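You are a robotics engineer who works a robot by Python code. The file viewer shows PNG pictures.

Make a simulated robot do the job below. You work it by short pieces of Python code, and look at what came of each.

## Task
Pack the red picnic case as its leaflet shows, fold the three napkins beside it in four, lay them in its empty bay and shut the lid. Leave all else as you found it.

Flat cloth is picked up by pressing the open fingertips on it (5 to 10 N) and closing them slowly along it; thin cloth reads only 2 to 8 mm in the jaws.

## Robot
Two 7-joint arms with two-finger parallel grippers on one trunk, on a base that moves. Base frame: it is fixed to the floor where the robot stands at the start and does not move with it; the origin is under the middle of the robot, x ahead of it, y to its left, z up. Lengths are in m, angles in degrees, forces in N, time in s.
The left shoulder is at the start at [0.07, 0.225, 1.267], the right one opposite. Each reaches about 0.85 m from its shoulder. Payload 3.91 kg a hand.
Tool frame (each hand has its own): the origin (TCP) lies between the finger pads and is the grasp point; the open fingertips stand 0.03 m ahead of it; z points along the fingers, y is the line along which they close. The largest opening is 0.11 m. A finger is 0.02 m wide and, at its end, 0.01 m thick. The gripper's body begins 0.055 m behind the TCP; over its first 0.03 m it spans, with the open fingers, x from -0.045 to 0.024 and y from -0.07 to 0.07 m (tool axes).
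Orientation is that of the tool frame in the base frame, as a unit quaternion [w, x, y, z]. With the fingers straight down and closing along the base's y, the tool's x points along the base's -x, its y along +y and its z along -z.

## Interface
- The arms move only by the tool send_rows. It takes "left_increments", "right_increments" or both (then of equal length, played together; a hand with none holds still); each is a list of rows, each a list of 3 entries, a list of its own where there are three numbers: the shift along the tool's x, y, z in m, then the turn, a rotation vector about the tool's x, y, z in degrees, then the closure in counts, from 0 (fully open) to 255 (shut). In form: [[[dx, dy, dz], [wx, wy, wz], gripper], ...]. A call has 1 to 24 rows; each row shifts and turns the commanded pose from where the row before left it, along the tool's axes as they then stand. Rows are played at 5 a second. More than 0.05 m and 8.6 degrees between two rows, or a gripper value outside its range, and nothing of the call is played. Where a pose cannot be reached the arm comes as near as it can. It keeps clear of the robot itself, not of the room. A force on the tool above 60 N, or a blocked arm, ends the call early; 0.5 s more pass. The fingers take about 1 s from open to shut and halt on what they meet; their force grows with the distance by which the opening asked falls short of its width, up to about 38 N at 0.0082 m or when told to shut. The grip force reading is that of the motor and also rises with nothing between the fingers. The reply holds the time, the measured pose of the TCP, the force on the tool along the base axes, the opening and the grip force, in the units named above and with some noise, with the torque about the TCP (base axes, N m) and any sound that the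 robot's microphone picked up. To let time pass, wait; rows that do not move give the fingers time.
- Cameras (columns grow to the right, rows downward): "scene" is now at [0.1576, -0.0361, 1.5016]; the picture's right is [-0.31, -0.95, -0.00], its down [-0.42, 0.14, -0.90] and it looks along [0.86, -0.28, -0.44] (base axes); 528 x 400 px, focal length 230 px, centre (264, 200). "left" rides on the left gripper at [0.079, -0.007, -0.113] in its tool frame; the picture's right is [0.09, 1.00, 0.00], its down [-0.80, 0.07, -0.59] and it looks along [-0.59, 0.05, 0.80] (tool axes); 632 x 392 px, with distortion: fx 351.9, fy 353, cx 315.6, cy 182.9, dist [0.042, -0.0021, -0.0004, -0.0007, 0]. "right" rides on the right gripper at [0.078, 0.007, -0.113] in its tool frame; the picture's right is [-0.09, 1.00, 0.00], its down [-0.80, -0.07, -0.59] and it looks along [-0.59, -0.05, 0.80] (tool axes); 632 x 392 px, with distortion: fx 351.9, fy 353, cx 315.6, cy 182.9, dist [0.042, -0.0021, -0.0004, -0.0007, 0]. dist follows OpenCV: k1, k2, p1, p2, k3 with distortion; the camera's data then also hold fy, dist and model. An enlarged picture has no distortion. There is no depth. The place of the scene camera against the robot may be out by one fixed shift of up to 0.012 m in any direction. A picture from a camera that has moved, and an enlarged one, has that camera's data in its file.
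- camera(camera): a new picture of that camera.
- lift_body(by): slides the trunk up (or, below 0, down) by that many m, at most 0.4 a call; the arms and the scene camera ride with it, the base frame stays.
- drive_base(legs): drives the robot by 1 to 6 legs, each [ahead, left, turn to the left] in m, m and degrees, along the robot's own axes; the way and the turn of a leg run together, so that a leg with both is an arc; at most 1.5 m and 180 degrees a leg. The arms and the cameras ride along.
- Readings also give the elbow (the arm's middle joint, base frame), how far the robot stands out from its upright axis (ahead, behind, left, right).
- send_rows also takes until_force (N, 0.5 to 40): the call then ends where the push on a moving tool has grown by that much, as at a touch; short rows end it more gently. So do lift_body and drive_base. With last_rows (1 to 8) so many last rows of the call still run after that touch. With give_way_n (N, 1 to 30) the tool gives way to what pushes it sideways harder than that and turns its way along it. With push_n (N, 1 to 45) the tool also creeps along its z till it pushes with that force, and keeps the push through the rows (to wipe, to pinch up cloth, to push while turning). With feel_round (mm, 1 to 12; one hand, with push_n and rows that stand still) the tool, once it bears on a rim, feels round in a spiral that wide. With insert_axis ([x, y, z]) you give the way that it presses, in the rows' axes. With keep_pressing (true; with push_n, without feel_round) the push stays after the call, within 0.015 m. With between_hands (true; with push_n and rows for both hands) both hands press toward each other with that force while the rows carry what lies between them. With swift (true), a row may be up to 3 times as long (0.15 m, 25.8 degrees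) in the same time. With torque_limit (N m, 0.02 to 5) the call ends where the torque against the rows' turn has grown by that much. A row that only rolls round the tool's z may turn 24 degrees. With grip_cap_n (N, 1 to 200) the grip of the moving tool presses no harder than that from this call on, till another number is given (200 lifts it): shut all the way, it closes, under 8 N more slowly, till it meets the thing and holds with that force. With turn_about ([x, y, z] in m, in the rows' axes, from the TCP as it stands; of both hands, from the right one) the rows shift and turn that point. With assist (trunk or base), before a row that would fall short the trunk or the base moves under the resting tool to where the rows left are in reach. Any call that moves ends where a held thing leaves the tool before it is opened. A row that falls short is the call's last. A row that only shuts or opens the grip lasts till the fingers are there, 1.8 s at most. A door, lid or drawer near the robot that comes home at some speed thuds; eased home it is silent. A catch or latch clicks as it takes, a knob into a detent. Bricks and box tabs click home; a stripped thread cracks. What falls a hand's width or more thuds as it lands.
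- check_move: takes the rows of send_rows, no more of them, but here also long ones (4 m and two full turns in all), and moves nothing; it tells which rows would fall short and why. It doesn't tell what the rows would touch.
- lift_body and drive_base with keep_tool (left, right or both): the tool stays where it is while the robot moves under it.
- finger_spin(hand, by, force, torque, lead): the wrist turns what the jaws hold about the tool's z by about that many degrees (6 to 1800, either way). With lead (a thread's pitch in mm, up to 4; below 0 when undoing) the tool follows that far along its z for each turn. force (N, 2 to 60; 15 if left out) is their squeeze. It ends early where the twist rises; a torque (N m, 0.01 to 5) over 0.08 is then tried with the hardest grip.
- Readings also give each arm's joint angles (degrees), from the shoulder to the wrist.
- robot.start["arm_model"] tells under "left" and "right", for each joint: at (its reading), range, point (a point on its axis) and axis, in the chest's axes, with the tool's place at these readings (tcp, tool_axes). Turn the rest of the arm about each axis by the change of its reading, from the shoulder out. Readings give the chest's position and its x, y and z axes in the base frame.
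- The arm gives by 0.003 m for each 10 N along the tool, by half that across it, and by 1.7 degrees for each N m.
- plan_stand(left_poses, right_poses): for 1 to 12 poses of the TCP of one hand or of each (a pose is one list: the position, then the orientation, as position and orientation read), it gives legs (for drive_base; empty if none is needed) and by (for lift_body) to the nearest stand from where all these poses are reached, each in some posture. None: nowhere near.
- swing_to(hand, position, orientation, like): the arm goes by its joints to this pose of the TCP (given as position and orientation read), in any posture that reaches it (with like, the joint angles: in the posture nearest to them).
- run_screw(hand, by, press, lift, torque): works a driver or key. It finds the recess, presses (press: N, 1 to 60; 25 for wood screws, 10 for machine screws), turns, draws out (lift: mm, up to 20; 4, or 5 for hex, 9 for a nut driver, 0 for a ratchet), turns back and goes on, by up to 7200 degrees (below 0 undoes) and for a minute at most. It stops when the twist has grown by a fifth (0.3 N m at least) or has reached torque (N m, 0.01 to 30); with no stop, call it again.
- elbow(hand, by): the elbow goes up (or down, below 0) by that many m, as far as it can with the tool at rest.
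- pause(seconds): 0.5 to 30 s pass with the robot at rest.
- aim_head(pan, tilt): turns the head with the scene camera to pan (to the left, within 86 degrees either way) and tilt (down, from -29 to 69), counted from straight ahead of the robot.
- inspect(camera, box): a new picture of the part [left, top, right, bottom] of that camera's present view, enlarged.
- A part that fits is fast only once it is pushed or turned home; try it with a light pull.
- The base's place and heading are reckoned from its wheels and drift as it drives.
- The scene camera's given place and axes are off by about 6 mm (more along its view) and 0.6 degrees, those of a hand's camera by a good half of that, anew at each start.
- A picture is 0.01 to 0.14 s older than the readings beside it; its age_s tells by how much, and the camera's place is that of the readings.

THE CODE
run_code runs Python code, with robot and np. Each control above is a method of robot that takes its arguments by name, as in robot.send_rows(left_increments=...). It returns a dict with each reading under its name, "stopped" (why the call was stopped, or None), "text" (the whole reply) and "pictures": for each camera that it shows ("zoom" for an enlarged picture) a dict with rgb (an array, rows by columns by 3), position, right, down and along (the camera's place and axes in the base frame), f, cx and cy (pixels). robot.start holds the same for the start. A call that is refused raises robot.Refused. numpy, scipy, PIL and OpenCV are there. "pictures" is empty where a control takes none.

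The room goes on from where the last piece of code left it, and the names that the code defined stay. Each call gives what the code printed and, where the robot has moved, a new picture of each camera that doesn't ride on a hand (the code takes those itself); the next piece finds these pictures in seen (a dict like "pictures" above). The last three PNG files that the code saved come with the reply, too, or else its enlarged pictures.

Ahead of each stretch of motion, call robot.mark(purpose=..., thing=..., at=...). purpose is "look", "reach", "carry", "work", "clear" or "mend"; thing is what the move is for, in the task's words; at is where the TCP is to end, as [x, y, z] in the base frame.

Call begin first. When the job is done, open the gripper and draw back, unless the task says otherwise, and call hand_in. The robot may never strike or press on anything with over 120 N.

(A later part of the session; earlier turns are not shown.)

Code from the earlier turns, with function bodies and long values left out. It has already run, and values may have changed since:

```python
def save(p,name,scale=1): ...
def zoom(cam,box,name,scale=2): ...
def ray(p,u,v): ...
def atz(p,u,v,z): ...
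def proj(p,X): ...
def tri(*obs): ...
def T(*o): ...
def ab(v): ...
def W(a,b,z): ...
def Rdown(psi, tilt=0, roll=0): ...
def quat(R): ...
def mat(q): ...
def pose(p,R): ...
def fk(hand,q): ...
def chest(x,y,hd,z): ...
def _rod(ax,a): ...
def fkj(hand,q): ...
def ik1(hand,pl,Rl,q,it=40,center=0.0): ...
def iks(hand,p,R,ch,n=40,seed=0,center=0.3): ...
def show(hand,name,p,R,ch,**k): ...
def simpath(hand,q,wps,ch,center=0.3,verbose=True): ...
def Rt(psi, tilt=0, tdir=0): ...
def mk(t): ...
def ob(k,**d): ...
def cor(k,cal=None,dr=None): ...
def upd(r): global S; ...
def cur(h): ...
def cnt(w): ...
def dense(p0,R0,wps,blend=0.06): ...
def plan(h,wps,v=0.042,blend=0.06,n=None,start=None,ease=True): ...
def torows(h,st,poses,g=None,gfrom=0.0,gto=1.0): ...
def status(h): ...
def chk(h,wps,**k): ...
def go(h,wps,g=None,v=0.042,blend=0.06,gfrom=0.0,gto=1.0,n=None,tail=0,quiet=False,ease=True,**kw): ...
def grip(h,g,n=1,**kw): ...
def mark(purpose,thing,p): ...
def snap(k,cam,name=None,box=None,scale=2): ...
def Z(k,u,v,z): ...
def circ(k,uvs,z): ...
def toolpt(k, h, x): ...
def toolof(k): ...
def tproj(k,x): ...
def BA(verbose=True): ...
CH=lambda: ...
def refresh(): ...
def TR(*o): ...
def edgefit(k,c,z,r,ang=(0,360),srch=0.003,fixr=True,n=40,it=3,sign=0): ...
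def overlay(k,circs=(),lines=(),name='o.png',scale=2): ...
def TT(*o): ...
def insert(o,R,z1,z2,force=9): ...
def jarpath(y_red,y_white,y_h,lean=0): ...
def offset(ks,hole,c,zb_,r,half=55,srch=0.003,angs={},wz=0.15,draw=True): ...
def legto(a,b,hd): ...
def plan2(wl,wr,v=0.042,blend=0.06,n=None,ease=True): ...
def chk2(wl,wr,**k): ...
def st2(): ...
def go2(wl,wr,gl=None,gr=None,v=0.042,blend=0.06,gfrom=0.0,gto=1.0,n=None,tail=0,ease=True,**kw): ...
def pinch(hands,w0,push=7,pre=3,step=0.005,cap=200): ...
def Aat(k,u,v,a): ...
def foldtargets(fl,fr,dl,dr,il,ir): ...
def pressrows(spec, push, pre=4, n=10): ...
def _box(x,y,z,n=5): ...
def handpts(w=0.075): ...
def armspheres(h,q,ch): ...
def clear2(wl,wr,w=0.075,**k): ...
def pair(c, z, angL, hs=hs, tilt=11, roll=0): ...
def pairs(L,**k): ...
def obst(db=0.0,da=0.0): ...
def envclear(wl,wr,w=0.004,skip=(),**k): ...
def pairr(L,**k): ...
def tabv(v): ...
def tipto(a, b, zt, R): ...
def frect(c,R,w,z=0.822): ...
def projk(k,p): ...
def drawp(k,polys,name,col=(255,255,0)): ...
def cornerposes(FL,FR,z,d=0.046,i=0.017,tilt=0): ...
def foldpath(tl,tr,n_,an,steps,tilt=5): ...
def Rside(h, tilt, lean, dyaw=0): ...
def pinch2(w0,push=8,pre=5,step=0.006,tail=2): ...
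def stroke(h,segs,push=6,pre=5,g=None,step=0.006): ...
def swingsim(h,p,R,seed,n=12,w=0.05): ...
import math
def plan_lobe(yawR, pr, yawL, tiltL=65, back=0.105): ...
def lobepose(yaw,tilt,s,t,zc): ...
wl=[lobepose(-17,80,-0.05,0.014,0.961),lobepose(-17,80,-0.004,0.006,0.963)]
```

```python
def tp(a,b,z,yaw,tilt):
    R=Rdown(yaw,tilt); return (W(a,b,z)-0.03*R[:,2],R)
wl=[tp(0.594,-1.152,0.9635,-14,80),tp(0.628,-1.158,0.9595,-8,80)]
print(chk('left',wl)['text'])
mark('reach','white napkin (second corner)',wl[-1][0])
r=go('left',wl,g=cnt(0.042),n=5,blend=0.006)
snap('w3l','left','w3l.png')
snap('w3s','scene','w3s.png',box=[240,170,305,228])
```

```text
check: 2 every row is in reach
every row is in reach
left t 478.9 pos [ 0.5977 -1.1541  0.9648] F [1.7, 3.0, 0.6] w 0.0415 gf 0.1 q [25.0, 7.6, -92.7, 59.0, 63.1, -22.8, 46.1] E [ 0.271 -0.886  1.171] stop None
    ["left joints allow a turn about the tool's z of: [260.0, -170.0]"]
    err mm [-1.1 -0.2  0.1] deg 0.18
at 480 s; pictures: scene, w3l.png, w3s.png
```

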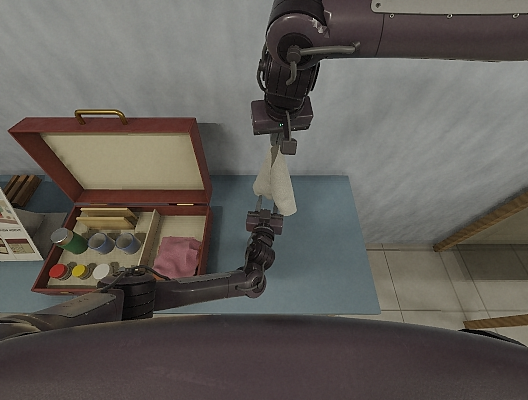

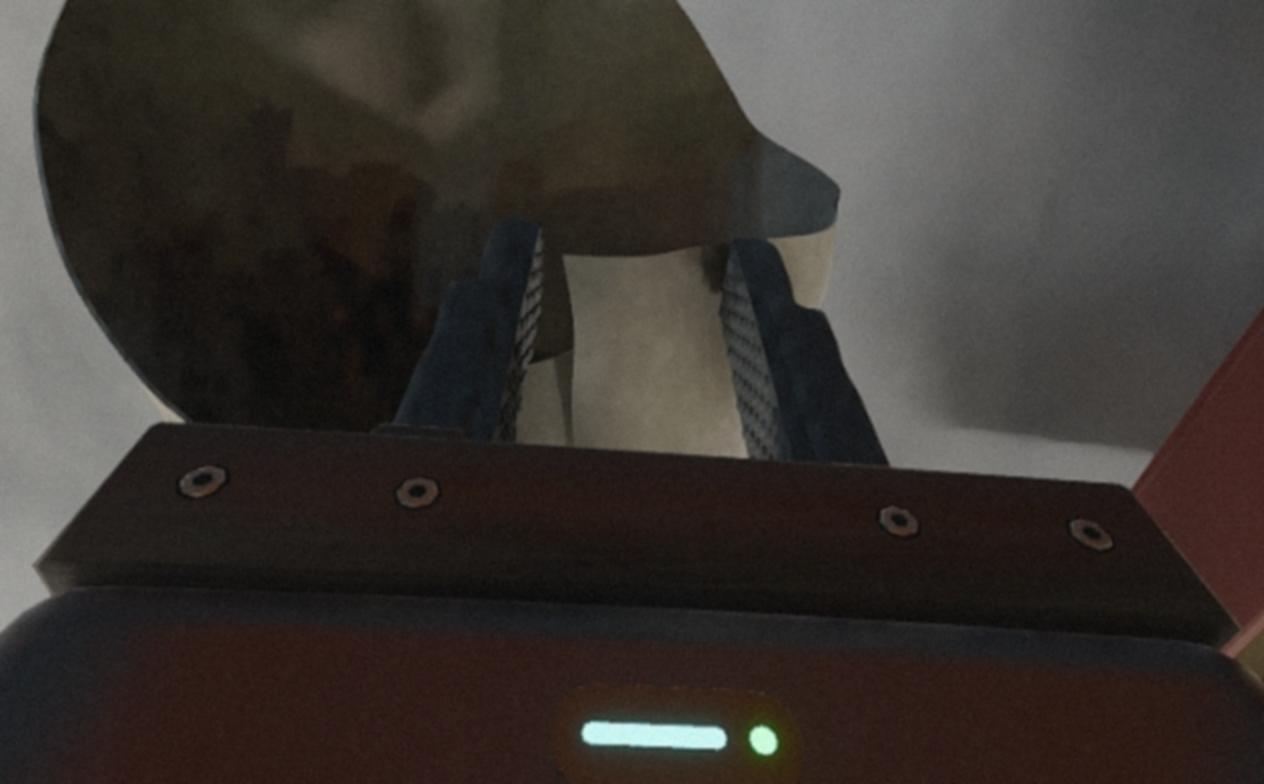

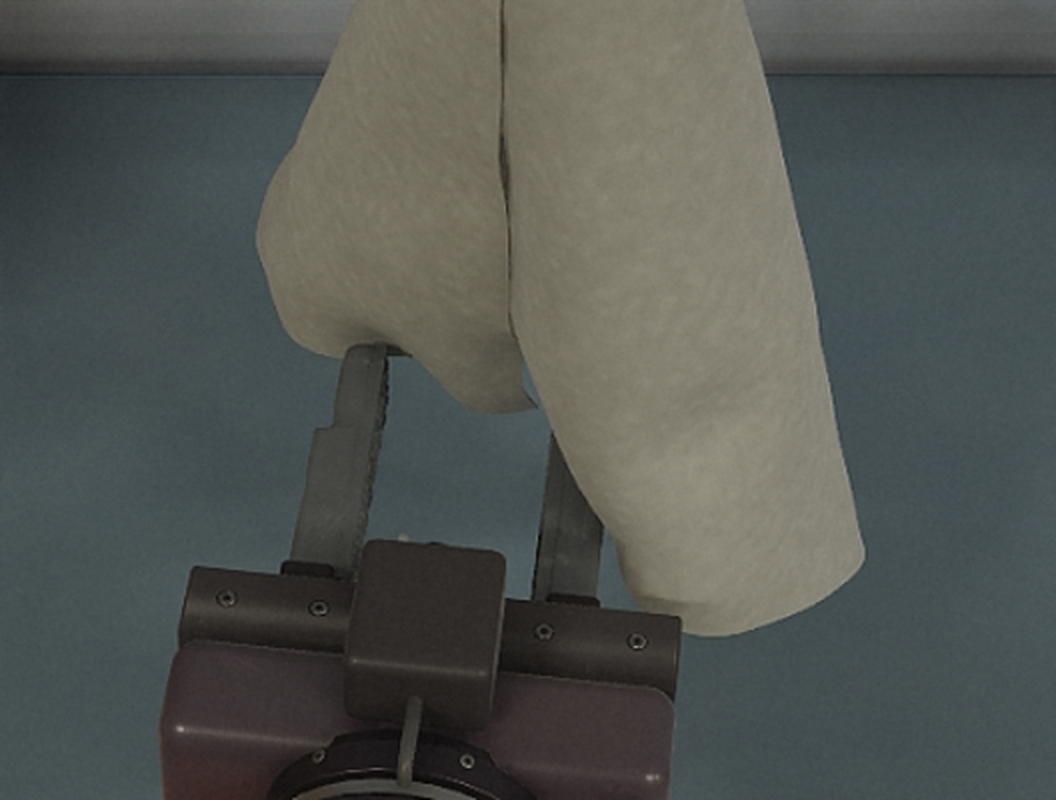

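```python
print(TR(('w3l',563,255),('w3s',538,407)), TR(('w3l',630,256),('w3s',475,410)), TR(('w3l',700,248),('w3s',415,360)), TR(('w3l',830,226),('w3s',290,340)))
p,R=cur('left'); tip=ab(p+0.03*R[:,2]); print(tip, ab(p+0.03*R[:,2]+0.021*R[:,1]), ab(p+0.03*R[:,2]-0.021*R[:,1]))
def piv(yaw,w,Lt=(0.631,-1.137),z=0.961,tilt=80):
    y=math.radians(yaw); l=np.array([-math.sin(y),math.cos(y)])
    c=np.array(Lt)-l*w/2
    return tp(c[0],c[1],z,yaw,tilt)
for yaw in [10,18,25,32]:
    wl=[piv(yaw,0.042)]
    print(yaw, chk('left',wl)['text']); clear2(wl,[cur('right')]); print(envclear(wl,[cur('right')]))
```

```text
(array([ 0.6195, -1.174 ,  0.9562]), [0.0006, 0.0006]) (array([ 0.6199, -1.1589,  0.9545]), [0.0002, 0.0002]) (array([ 0.6345, -1.1442,  0.955 ]), [0.0003, 0.0003]) (array([ 0.6452, -1.1135,  0.9488]), [0.0003, 0.0003])
[ 0.6269 -1.1582  0.9596] [ 0.6298 -1.1374  0.9595] [ 0.624  -1.179   0.9597]
check: 3 every row is in reach
10 every row is in reach
clearance hand-hand, arm-arm, hand-arm: [0.2134 0.3074 0.231 ] at [2 2 0] of 3 {'left': [23, -13, -85, 33, 72, -27, 46], 'right': [112, 22, -104, 99, -74, 0, 159]}
near: {}
0.0619
check: 6 every row is in reach
18 every row is in reach
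clearance hand-hand, arm-arm, hand-arm: [0.212  0.2767 0.205 ] at [5 5 5] of 6 {'left': [28, -23, -103, 14, 68, -49, 64], 'right': [111, 22, -104, 99, -74, 0, 159]}
near: {}
0.0616
check: 7 left hand would fall short: row 6 (row 6: the arm would meet the robot's body; short by 0.003 m and 5.0 degrees; the last pose is in reach with the trunk moved by -0.05 m; with assist the robot looks for a place from which the rows are in reach)
25 left hand would fall short: row 6 (row 6: the arm would meet the robot's body; short by 0.003 m and 5.0 degrees; the last pose is in reach with the trunk moved by -0.05 m; with assist the robot looks for a place from which the rows are in reach)
clearance hand-hand, arm-arm, hand-arm: [0.2103 0.2553 0.1849] at [6 6 6] of 7 {'left': [34, -23, -122, 16, 50, -75, 86], 'right': [111, 22, -104, 99, -74, 0, 159]}
near: {}
0.0616
check: 8 left hand would fall short: row 5 (row 5: the arm would meet the robot's body; short by 0.002 m and 3.0 degrees; the last pose is in reach with the trunk moved by -0.1 m; with assist the robot looks for a place from which the rows are in reach)
32 left hand would fall short: row 5 (row 5: the arm would meet the robot's body; short by 0.002 m and 3.0 degrees; the last pose is in reach with the trunk moved by -0.1 m; with assist the robot looks for a place from which the rows are in reach)
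clearance hand-hand, arm-arm, hand-arm: [0.2086 0.2198 0.1531] at [7 7 7] of 8 {'left': [42, -23, -123, 22, 10, -87, 123], 'right': [111, 22, -104, 99, -74, 0, 159]}
near: {}
0.0615
at 480 s; pictures: scene
```

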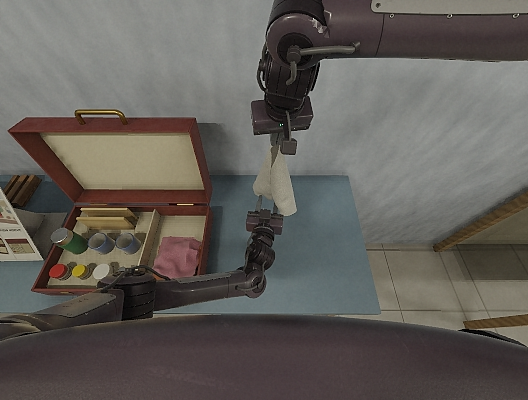

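```python
wl=[tp(0.630,-1.138,0.9595,-5,80)]
print(chk('left',wl)['text'])
mark('reach','white napkin (second corner)',wl[-1][0])
r=go('left',wl,g=cnt(0.082),n=4,gto=0.5,tail=1)
snap('w4l','left','w4l.png')
snap('w4s','scene','w4s.png',box=[240,170,305,228])
```

```text
check: 1 every row is in reach
every row is in reach
left t 481.0 pos [ 0.6008 -1.1353  0.9645] F [3.6, 3.1, 1.0] w 0.0815 gf 0.0 q [24.4, 8.5, -91.5, 59.4, 64.6, -23.6, 45.1] E [ 0.269 -0.881  1.17 ] stop None
    ["left joints allow a turn about the tool's z of: [260.0, -170.0]"]
    err mm [ 0.2  0.1 -0.2] deg 0.36
at 482 s; pictures: scene, w4l.png, w4s.png
```

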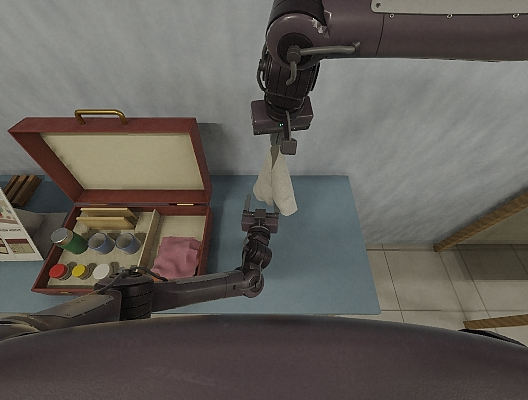

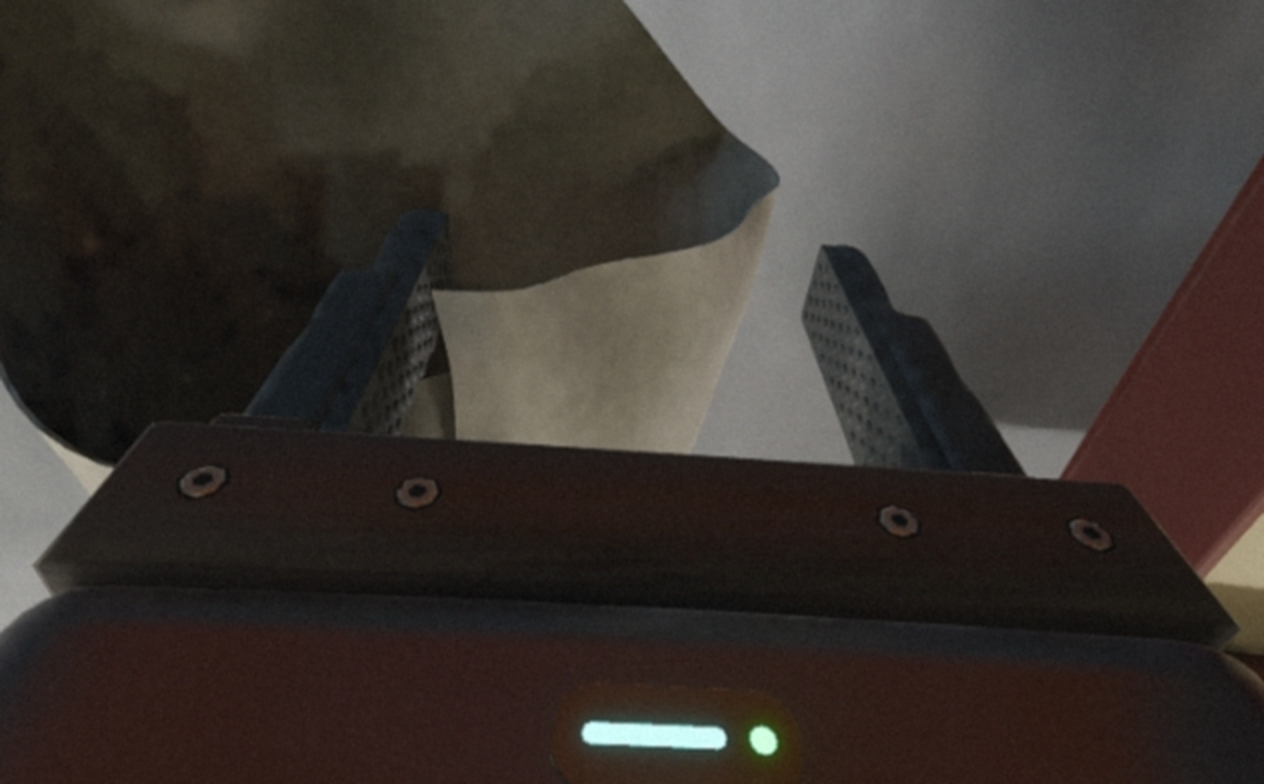

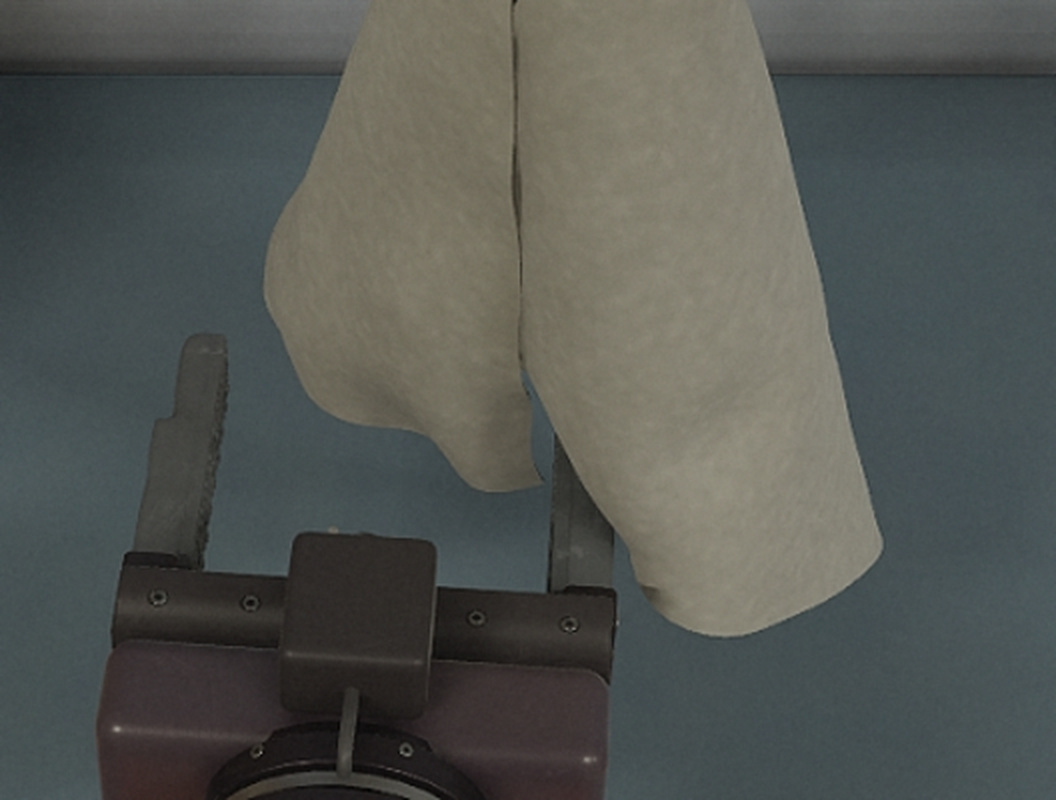

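```python
wl=[tp(0.629,-1.133,0.9595,-6,80)]
mark('work','white napkin (pinch second corner)',wl[-1][0])
r=go('left',wl,g=255,n=8,tail=1)
snap('w5l','left','w5l.png')
snap('w5s','scene','w5s.png',box=[240,170,305,228])
```

```text
left t 485.3 pos [ 0.6006 -1.1298  0.9649] F [3.2, 2.2, 0.5] w 0.0106 gf 36.5 q [24.5, 10.2, -91.5, 61.2, 63.9, -23.0, 45.5] E [ 0.269 -0.872  1.171] stop None
    ["left joints allow a turn about the tool's z of: [260.0, -170.0]"]
    err mm [0.9 0.1 0.2] deg 0.08
at 486 s; pictures: scene, w5l.png, w5s.png
```

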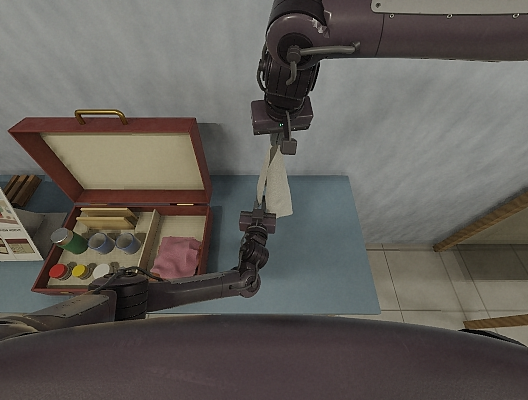

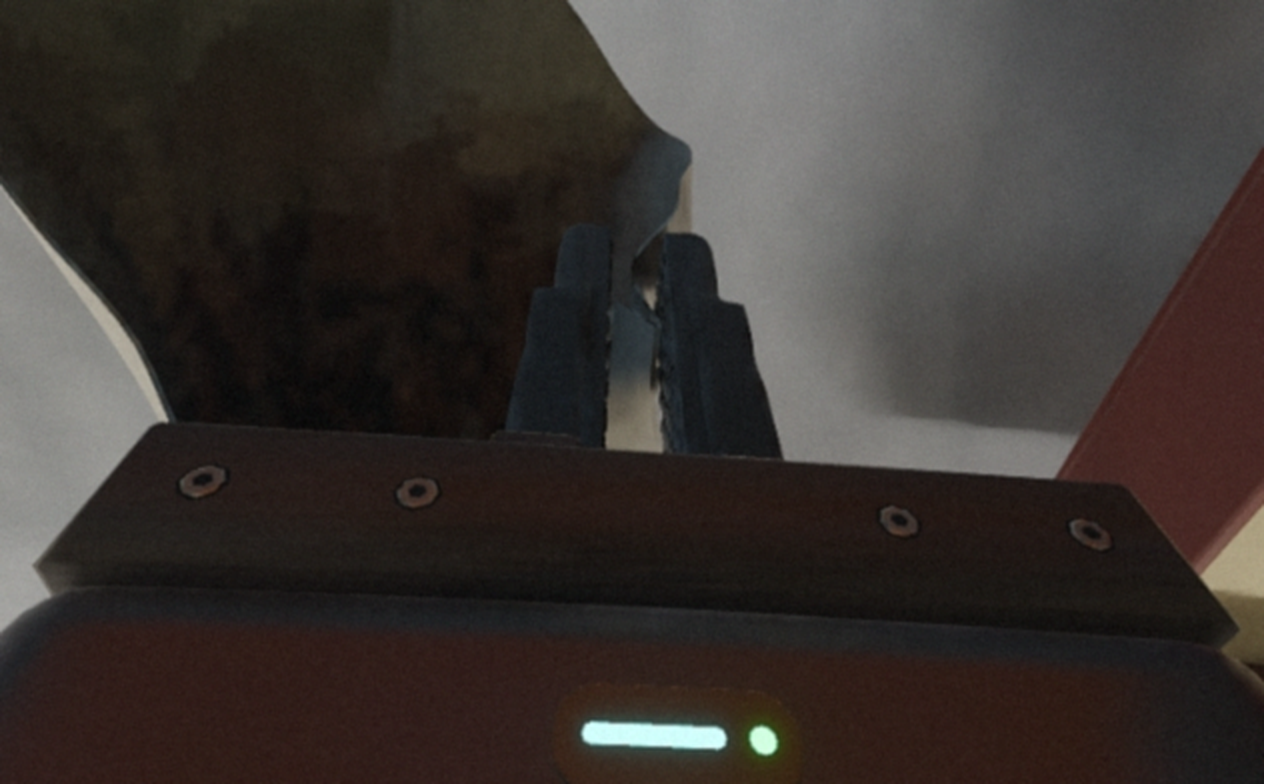

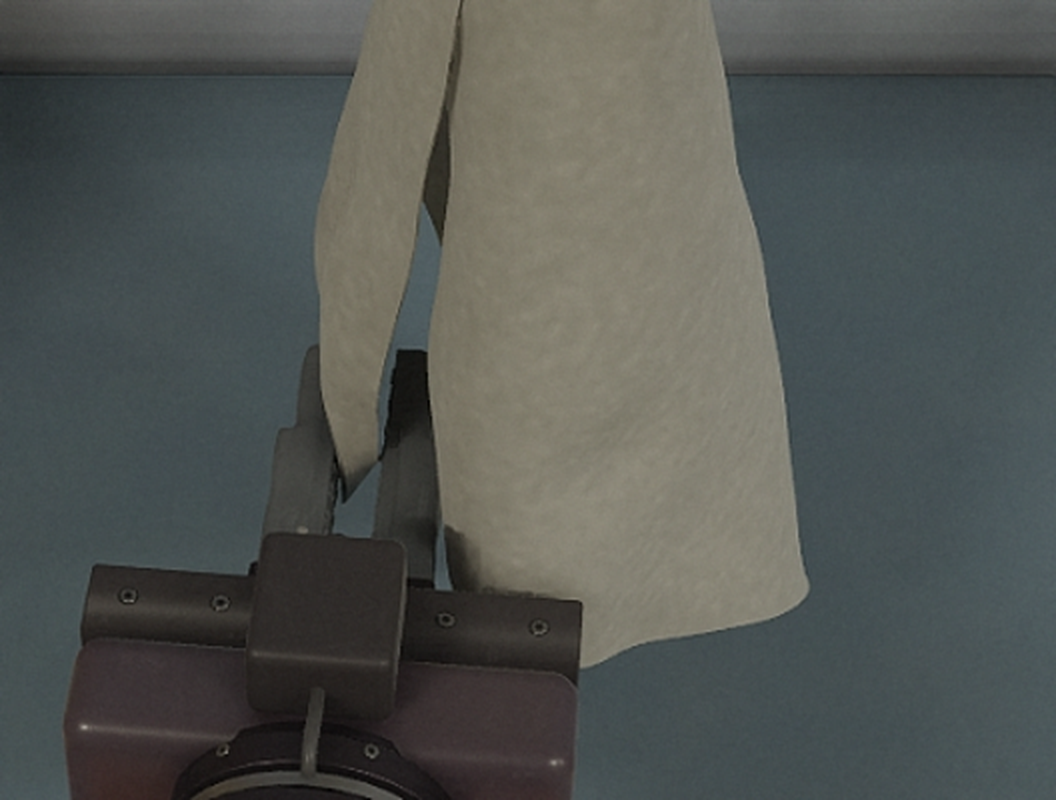

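```python
print(np.round(Rside('left',20,0),2)); print(np.round(Rdown(-90,20),2))
wl=[(W(0.545,-1.09,1.03),Rdown(-45,50)),(W(0.47,-1.085,1.15),Rdown(-80,25))]
wr=[(W(0.545,-1.27,1.245),Rdown(32,20)),(W(0.47,-1.352,1.17),Rdown(55,22))]
print(chk2(wl,wr)); clear2(wl,wr); print(envclear(wl,wr))
```

```text
[[-0.35  0.93  0.13]
 [ 0.87  0.37 -0.32]
 [-0.34  0.   -0.94]]
[[-0.35  0.93  0.13]
 [ 0.87  0.37 -0.32]
 [-0.34  0.   -0.94]]
check: 15 every row is in reach
True
clearance hand-hand, arm-arm, hand-arm: [0.1575 0.2707 0.1796] at [ 9 11  4] of 15 {'left': [70, 45, -78, 120, -70, -10, 79], 'right': [103, 77, -111, 129, -60, -1, 85]}
near: {}
0.0701
at 486 s; pictures: scene
```

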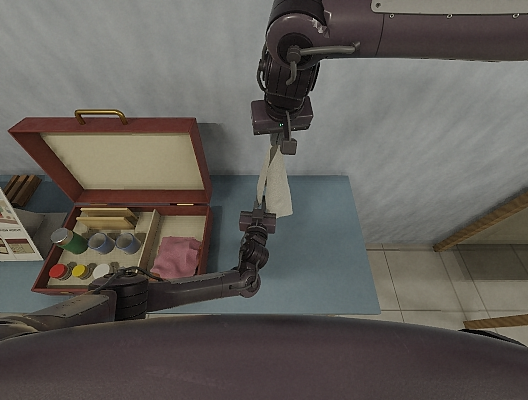

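```python
mark('work','white napkin (spread it)',wl[-1][0])
r=go2(wl,wr,gl=255,gr=255,n=19)
snap('w6s','scene','w6s.png',box=[200,150,390,330])
snap('w6l','left','w6l.png')
snap('w6r','right','w6r.png')
```

```text
l t 490.2 pos [ 0.4697 -1.0846  1.1496] F [1.8, 0.1, 0.3] w 0.0024 gf 5.6 q [73, 47, -82, 121, -67, -8, 80]
r t 490.2 pos [ 0.4692 -1.3524  1.1702] F [1.3, 1.5, 0.0] w 0.0016 gf 24.0 q [107, 77, -115, 131, -60, -1, 86]
at 491 s; pictures: scene, w6s.png, w6l.png, w6r.png
```

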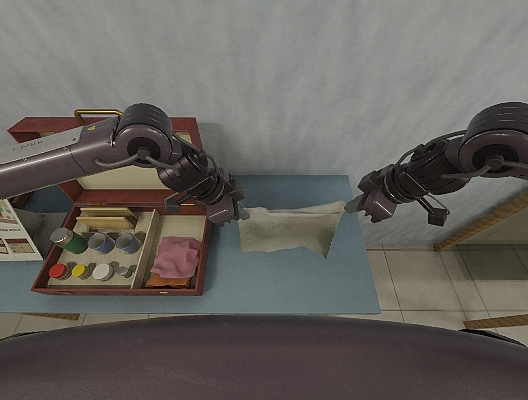

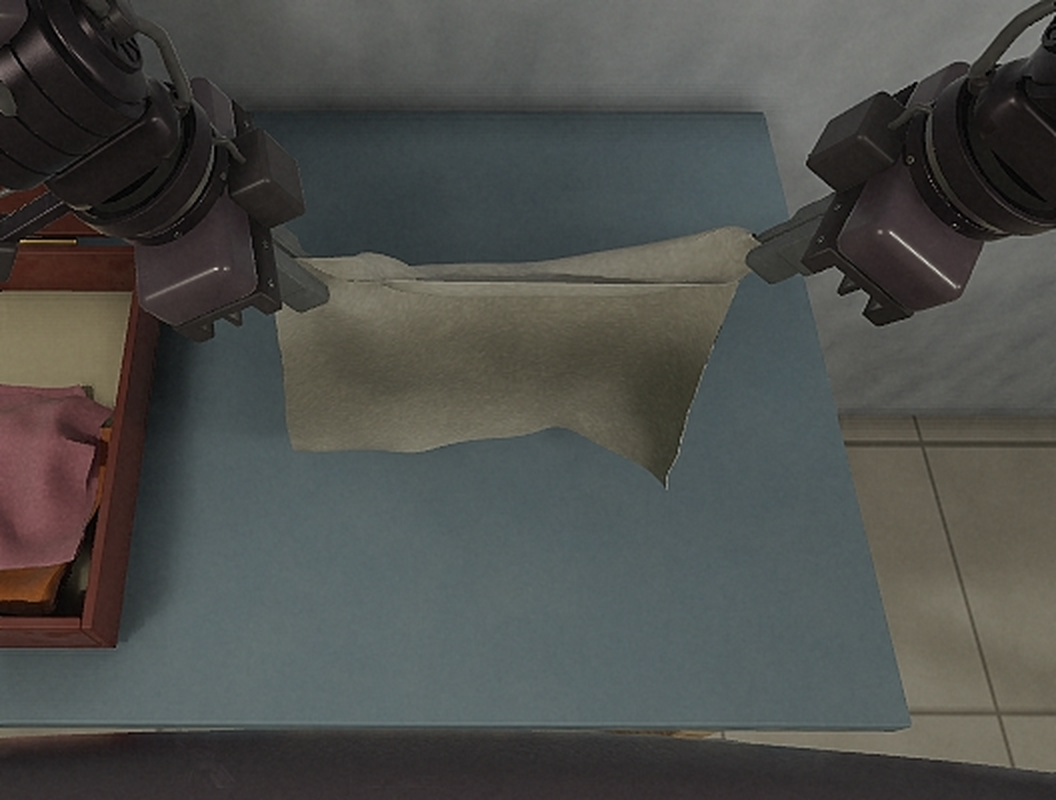

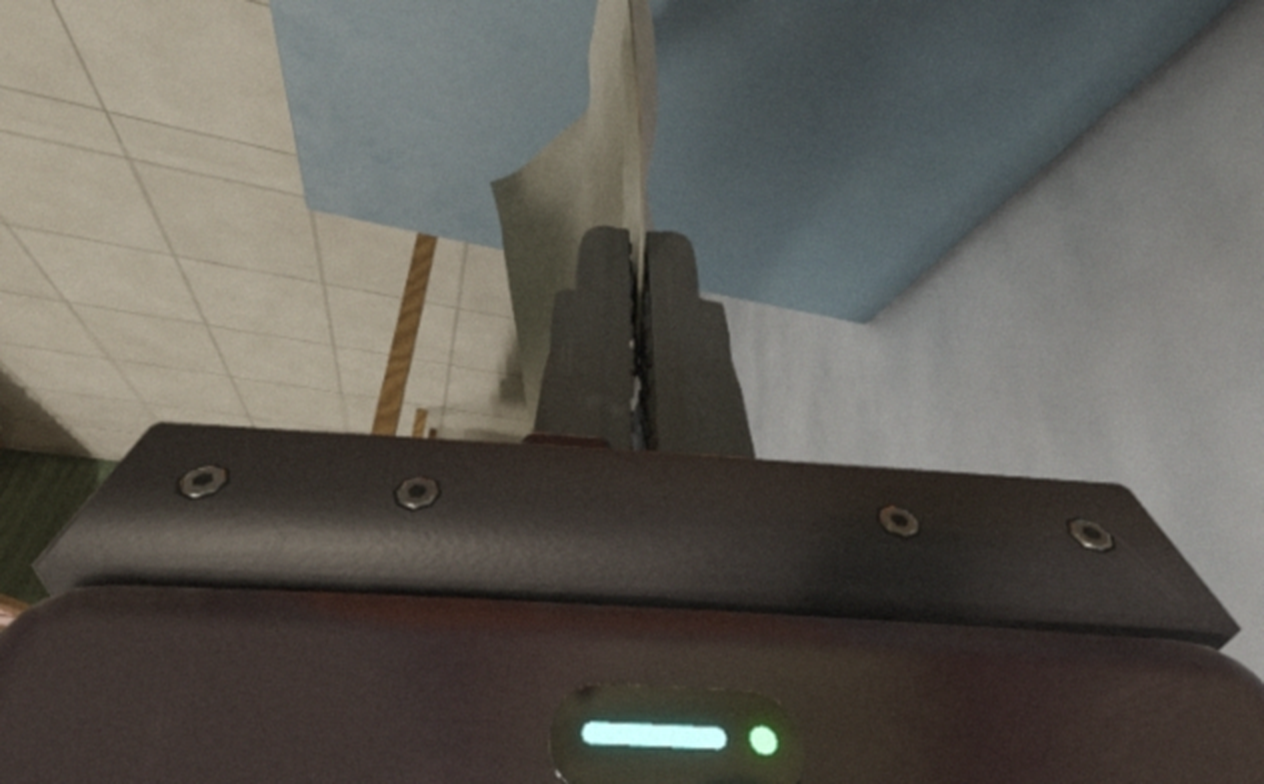

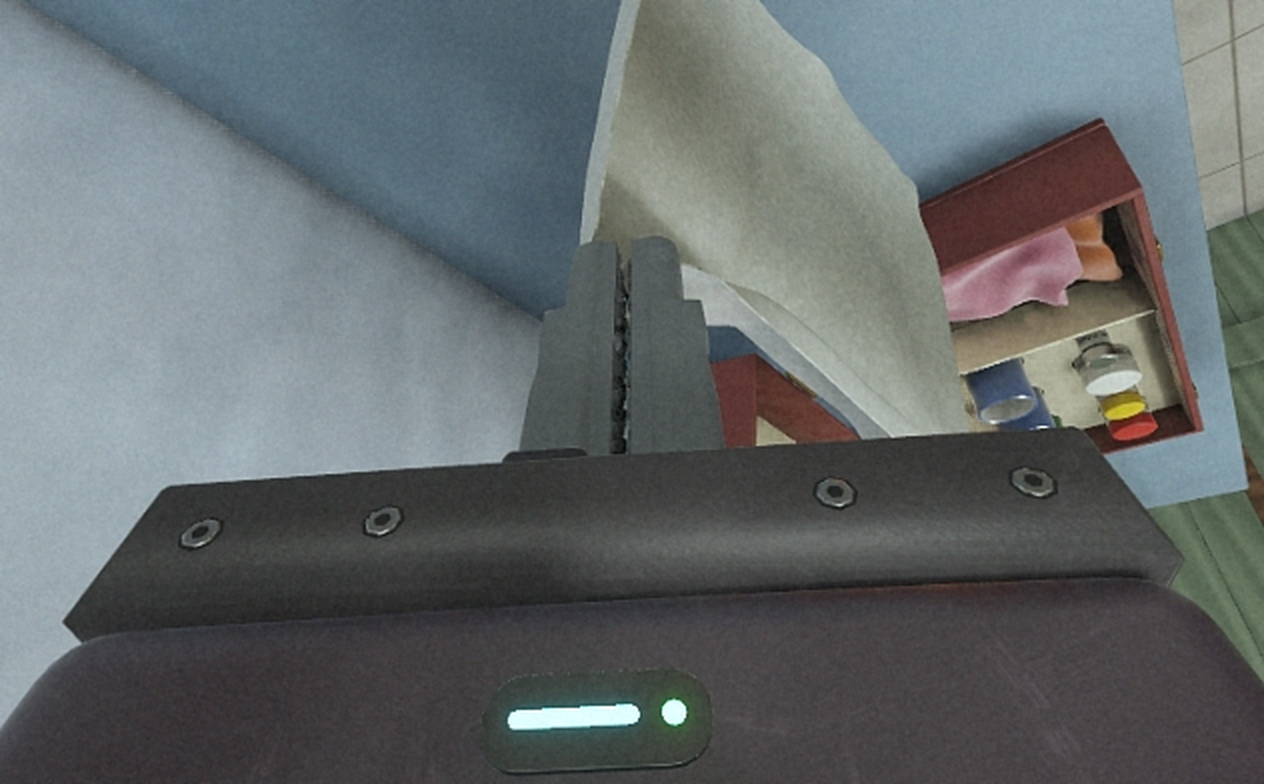

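```python
snap('w6z','scene','w6z.png',box=[232,185,360,265])
print('FR',TR(('w6s',666,488),('w6l',492,182)))
print('FL',TR(('w6s',293,449),('w6r',918,186)))
print('FR-left tip', )
for h in ['left','right']:
    p,R=cur(h); print(h, ab(p), ab(p+0.03*R[:,2]))
snap('w6rz','right','w6rz.png',box=[260,60,500,230])
```

```text
FR (array([ 0.4296, -1.3399,  0.8899]), [0.0011, 0.0011])
FL (array([ 0.4523, -1.0718,  0.9171]), [0.0005, 0.0005])
FR-left tip
left [ 0.4697 -1.0846  1.1496] [ 0.4718 -1.0971  1.1224]
right [ 0.4692 -1.3524  1.1702] [ 0.4757 -1.3431  1.1424]
at 491 s; pictures: w6z.png, w6rz.png
```

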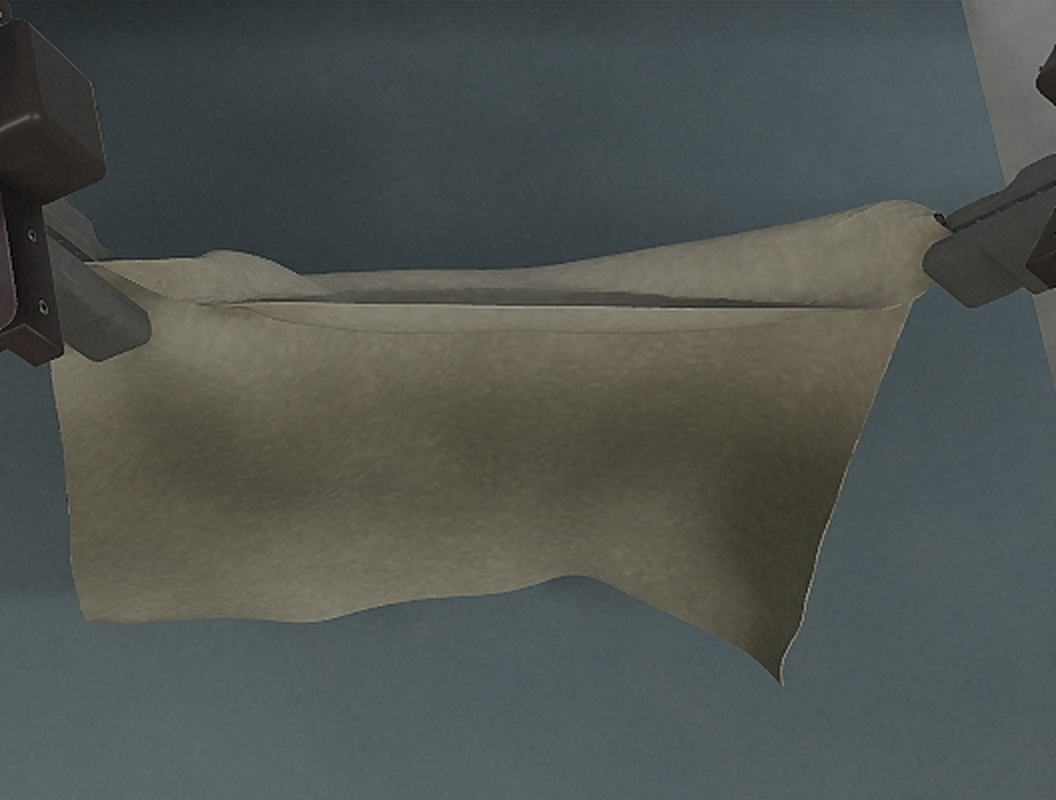

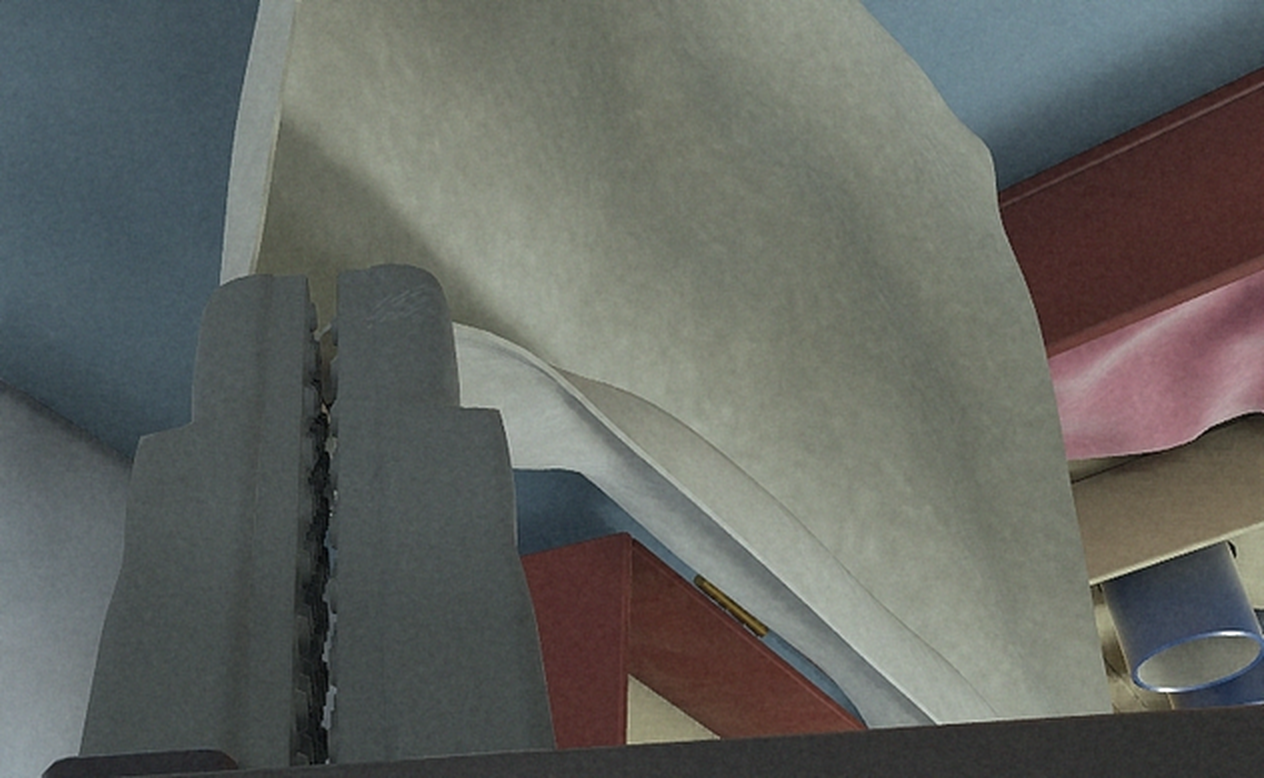

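```python
from scipy.spatial.transform import Rotation as _Ro
bax=W(0,1,0)-W(0,0,0)
def Rl(yaw,tilt,lean):
    # lean>0: tips toward robot
    R=_Ro.from_rotvec(bax*math.radians(lean)).as_matrix()@Rdown(yaw,tilt)
    return R
print(tabv(Rl(-90,20,20)[:,2]))
TZ=0.819
def LT(a,h,lean,b=-1.096): 
    R=Rl(-85,22,lean); return (W(a,b,TZ+h)-0.03*R[:,2],R)
def RT(a,h,lean,b=-1.347): 
    R=Rl(62,22,lean); return (W(a,b,TZ+h)-0.03*R[:,2],R)
wl=[LT(0.445,0.215,5),LT(0.49,0.172,12),LT(0.55,0.122,18),LT(0.595,0.078,15)]
wr=[RT(0.45,0.255,8),RT(0.495,0.215,14),RT(0.555,0.165,18),RT(0.60,0.12,15)]
print(chk2(wl,wr)); clear2(wl,wr); print(envclear(wl,wr))
```

```text
[-0.3214 -0.342  -0.883 ]
check: 9 every row is in reach
True
clearance hand-hand, arm-arm, hand-arm: [0.193  0.2761 0.262 ] at [0 8 3] of 9 {'left': [65, 4, -104, 31, -60, 25, 38], 'right': [77, 35, -115, 63, -49, 23, 63]}
near: {('left', 'lid side'): (0.0031, 8), ('left', 'lid top'): (0.0031, 7)}
0.0031
at 491 s; pictures: scene
```

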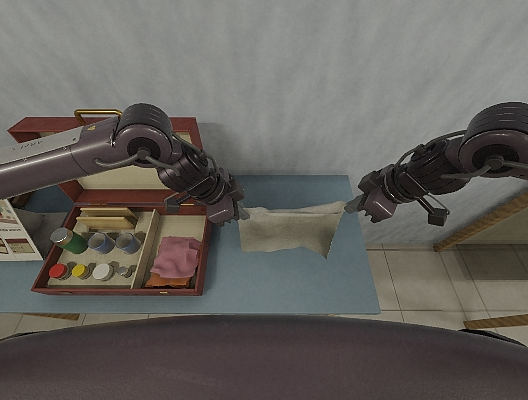

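```python
def LT(a,h,lean,b=-1.108,tilt=15): 
    R=Rl(-85,tilt,lean); return (W(a,b,TZ+h)-0.03*R[:,2],R)
def RT(a,h,lean,b=-1.362,tilt=22): 
    R=Rl(62,tilt,lean); return (W(a,b,TZ+h)-0.03*R[:,2],R)
wl=[LT(0.425,0.215,3,tilt=20),LT(0.468,0.172,8,tilt=18),LT(0.525,0.124,8),LT(0.57,0.08,3)]
wr=[RT(0.43,0.255,10),RT(0.473,0.215,14),RT(0.53,0.167,14),RT(0.575,0.122,10)]
print(chk2(wl,wr)); clear2(wl,wr); print(envclear(wl,wr))
```

```text
check: 9 every row is in reach
True
clearance hand-hand, arm-arm, hand-arm: [0.1936 0.261  0.2422] at [0 6 6] of 9 {'left': [64, 16, -98, 62, -55, -3, 49], 'right': [77, 45, -114, 77, -44, 14, 63]}
near: {}
0.0764
at 491 s; pictures: scene
```

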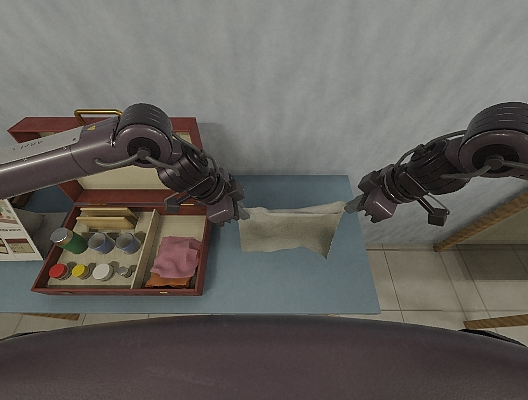

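```python
mark('work','white napkin (lay lower half for first fold)',wl[-1][0])
r=go2(wl,wr,gl=255,gr=255,n=18,blend=0.03)
snap('w7s','scene','w7s.png',box=[215,180,385,310])
snap('w7l','left','w7l.png')
snap('w7r','right','w7r.png')
```

```text
l t 495.9 pos [ 0.5717 -1.1005  0.9286] F [0.0, 0.4, 1.4] w 0.0024 gf 5.3 q [63, 18, -97, 64, -55, -4, 48]
r t 495.9 pos [ 0.5751 -1.3715  0.9692] F [1.7, -0.4, 0.1] w 0.0016 gf 23.7 q [82, 44, -122, 79, -40, 16, 68]
at 496 s; pictures: scene, w7s.png, w7l.png, w7r.png
```

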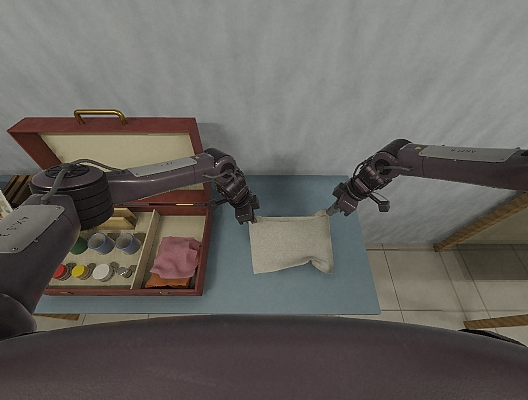

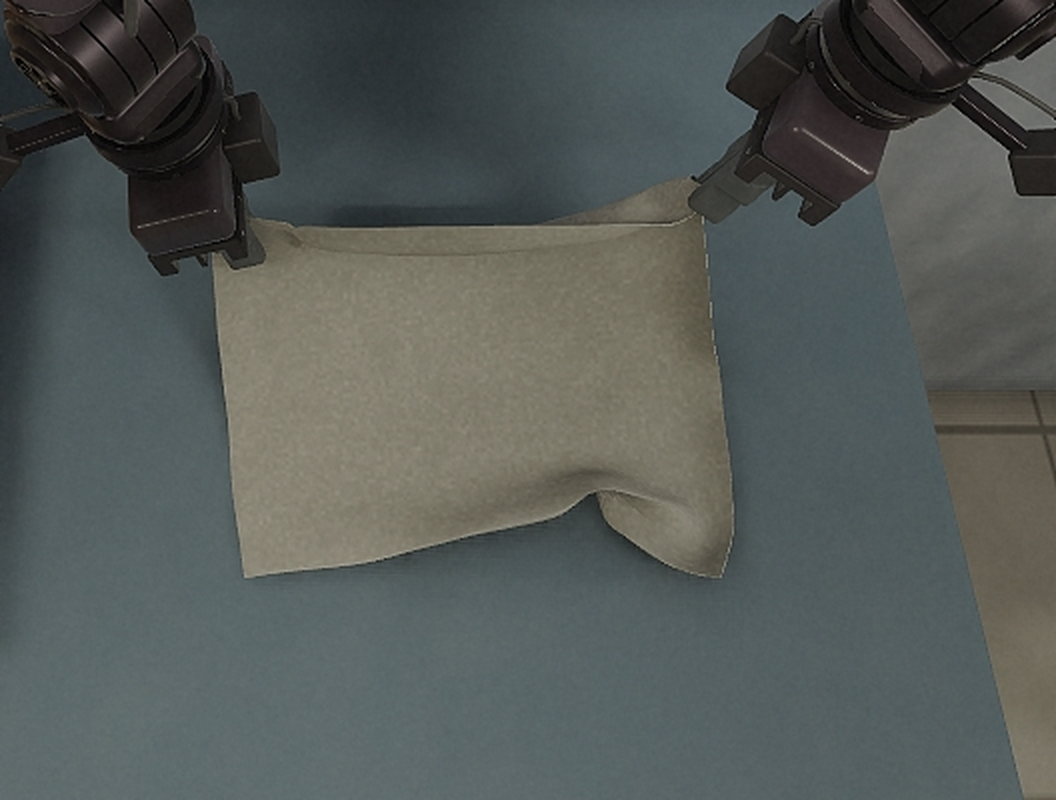

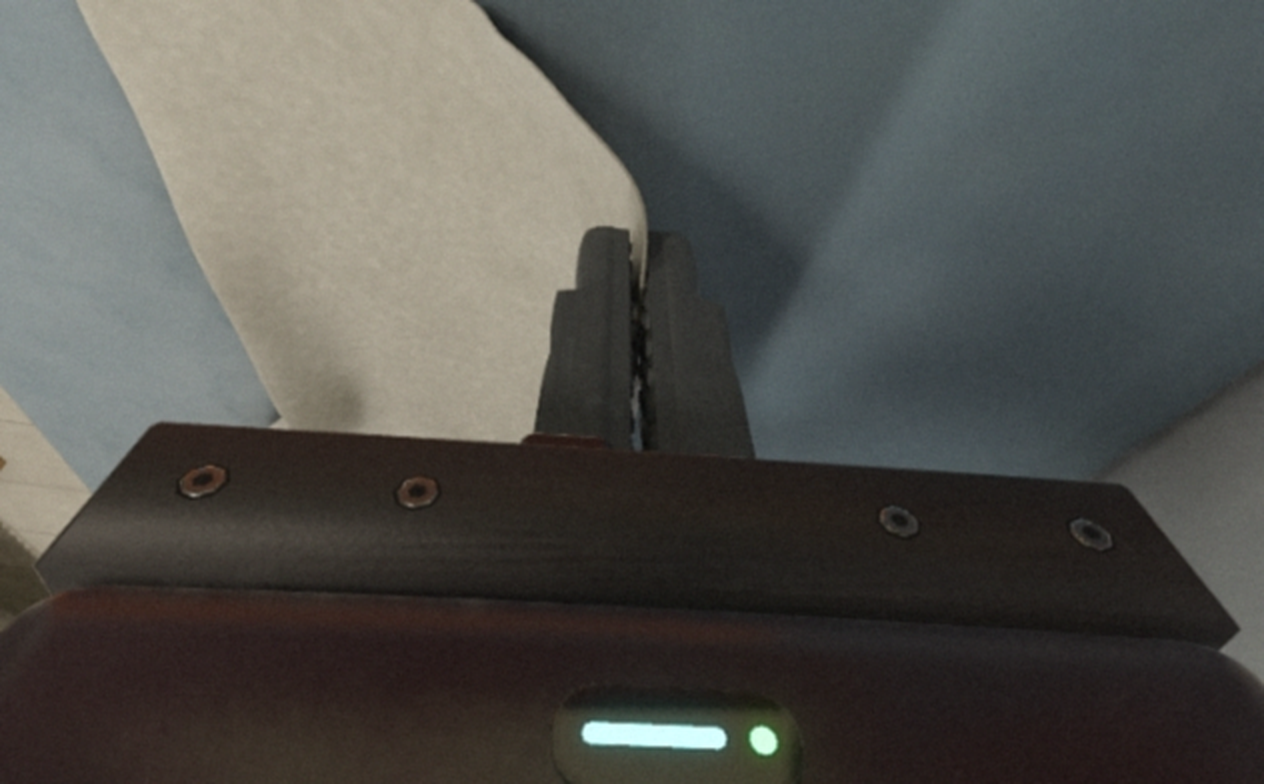

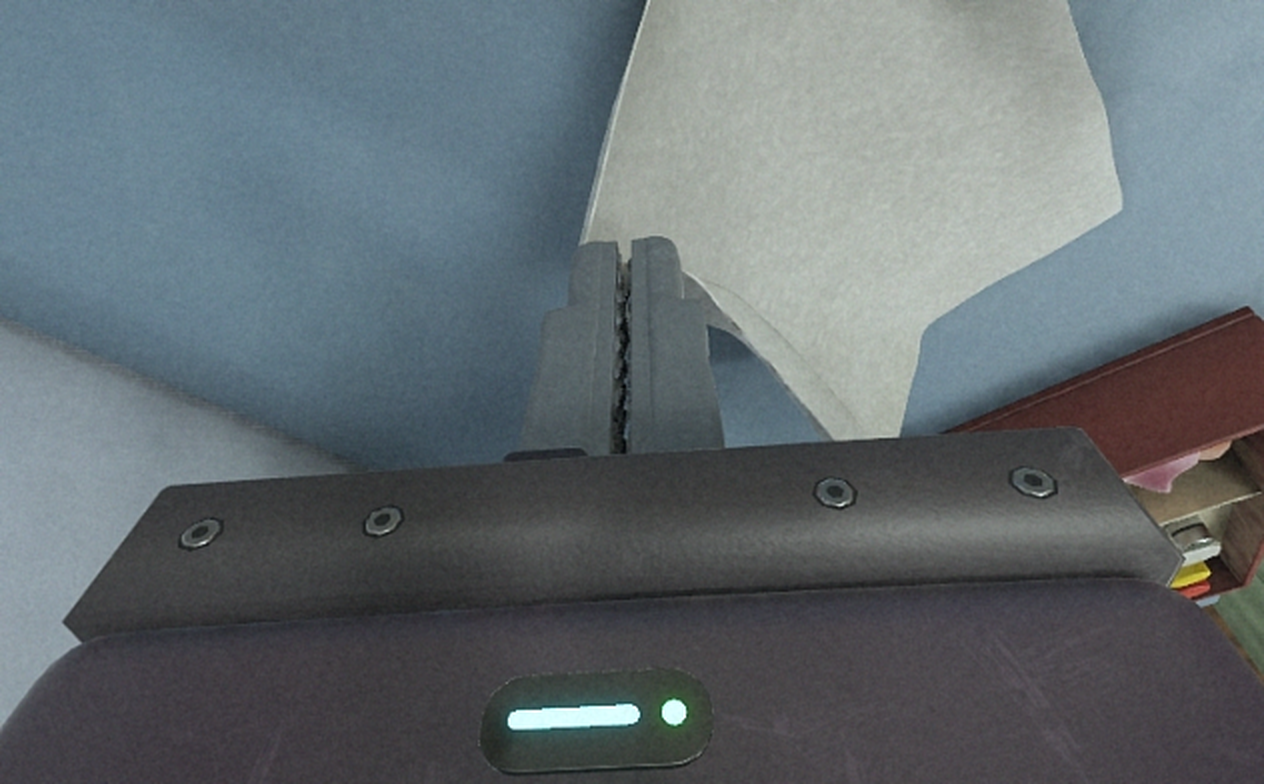

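```python
print('FL',Z('w7s',245,577,0.822), TR(('w7s',245,577),('w7r',1122,210)))
print('FR',Z('w7s',721,576,0.822))
print('flute',Z('w7s',597,492,0.84),Z('w7s',608,527,0.822), Z('w7s',555,516,0.83), Z('w7s',370,563,0.822))
print('left bend',TR(('w7s',218,350),('w7r',925,328)))
snap('w7z','scene','w7z.png',box=[290,235,345,285])
```

```text
FL [ 0.407 -1.106  0.822] (array([ 0.4085, -1.1055,  0.819 ]), [0.0008, 0.0008])
FR [ 0.4028 -1.3687  0.822 ]
flute [ 0.4454 -1.3025  0.84  ] [ 0.431  -1.3099  0.822 ] [ 0.4354 -1.2794  0.83  ] [ 0.4134 -1.1753  0.822 ]
left bend (array([ 0.5269, -1.0926,  0.8294]), [0.0111, 0.0111])
at 496 s; pictures: w7z.png
```

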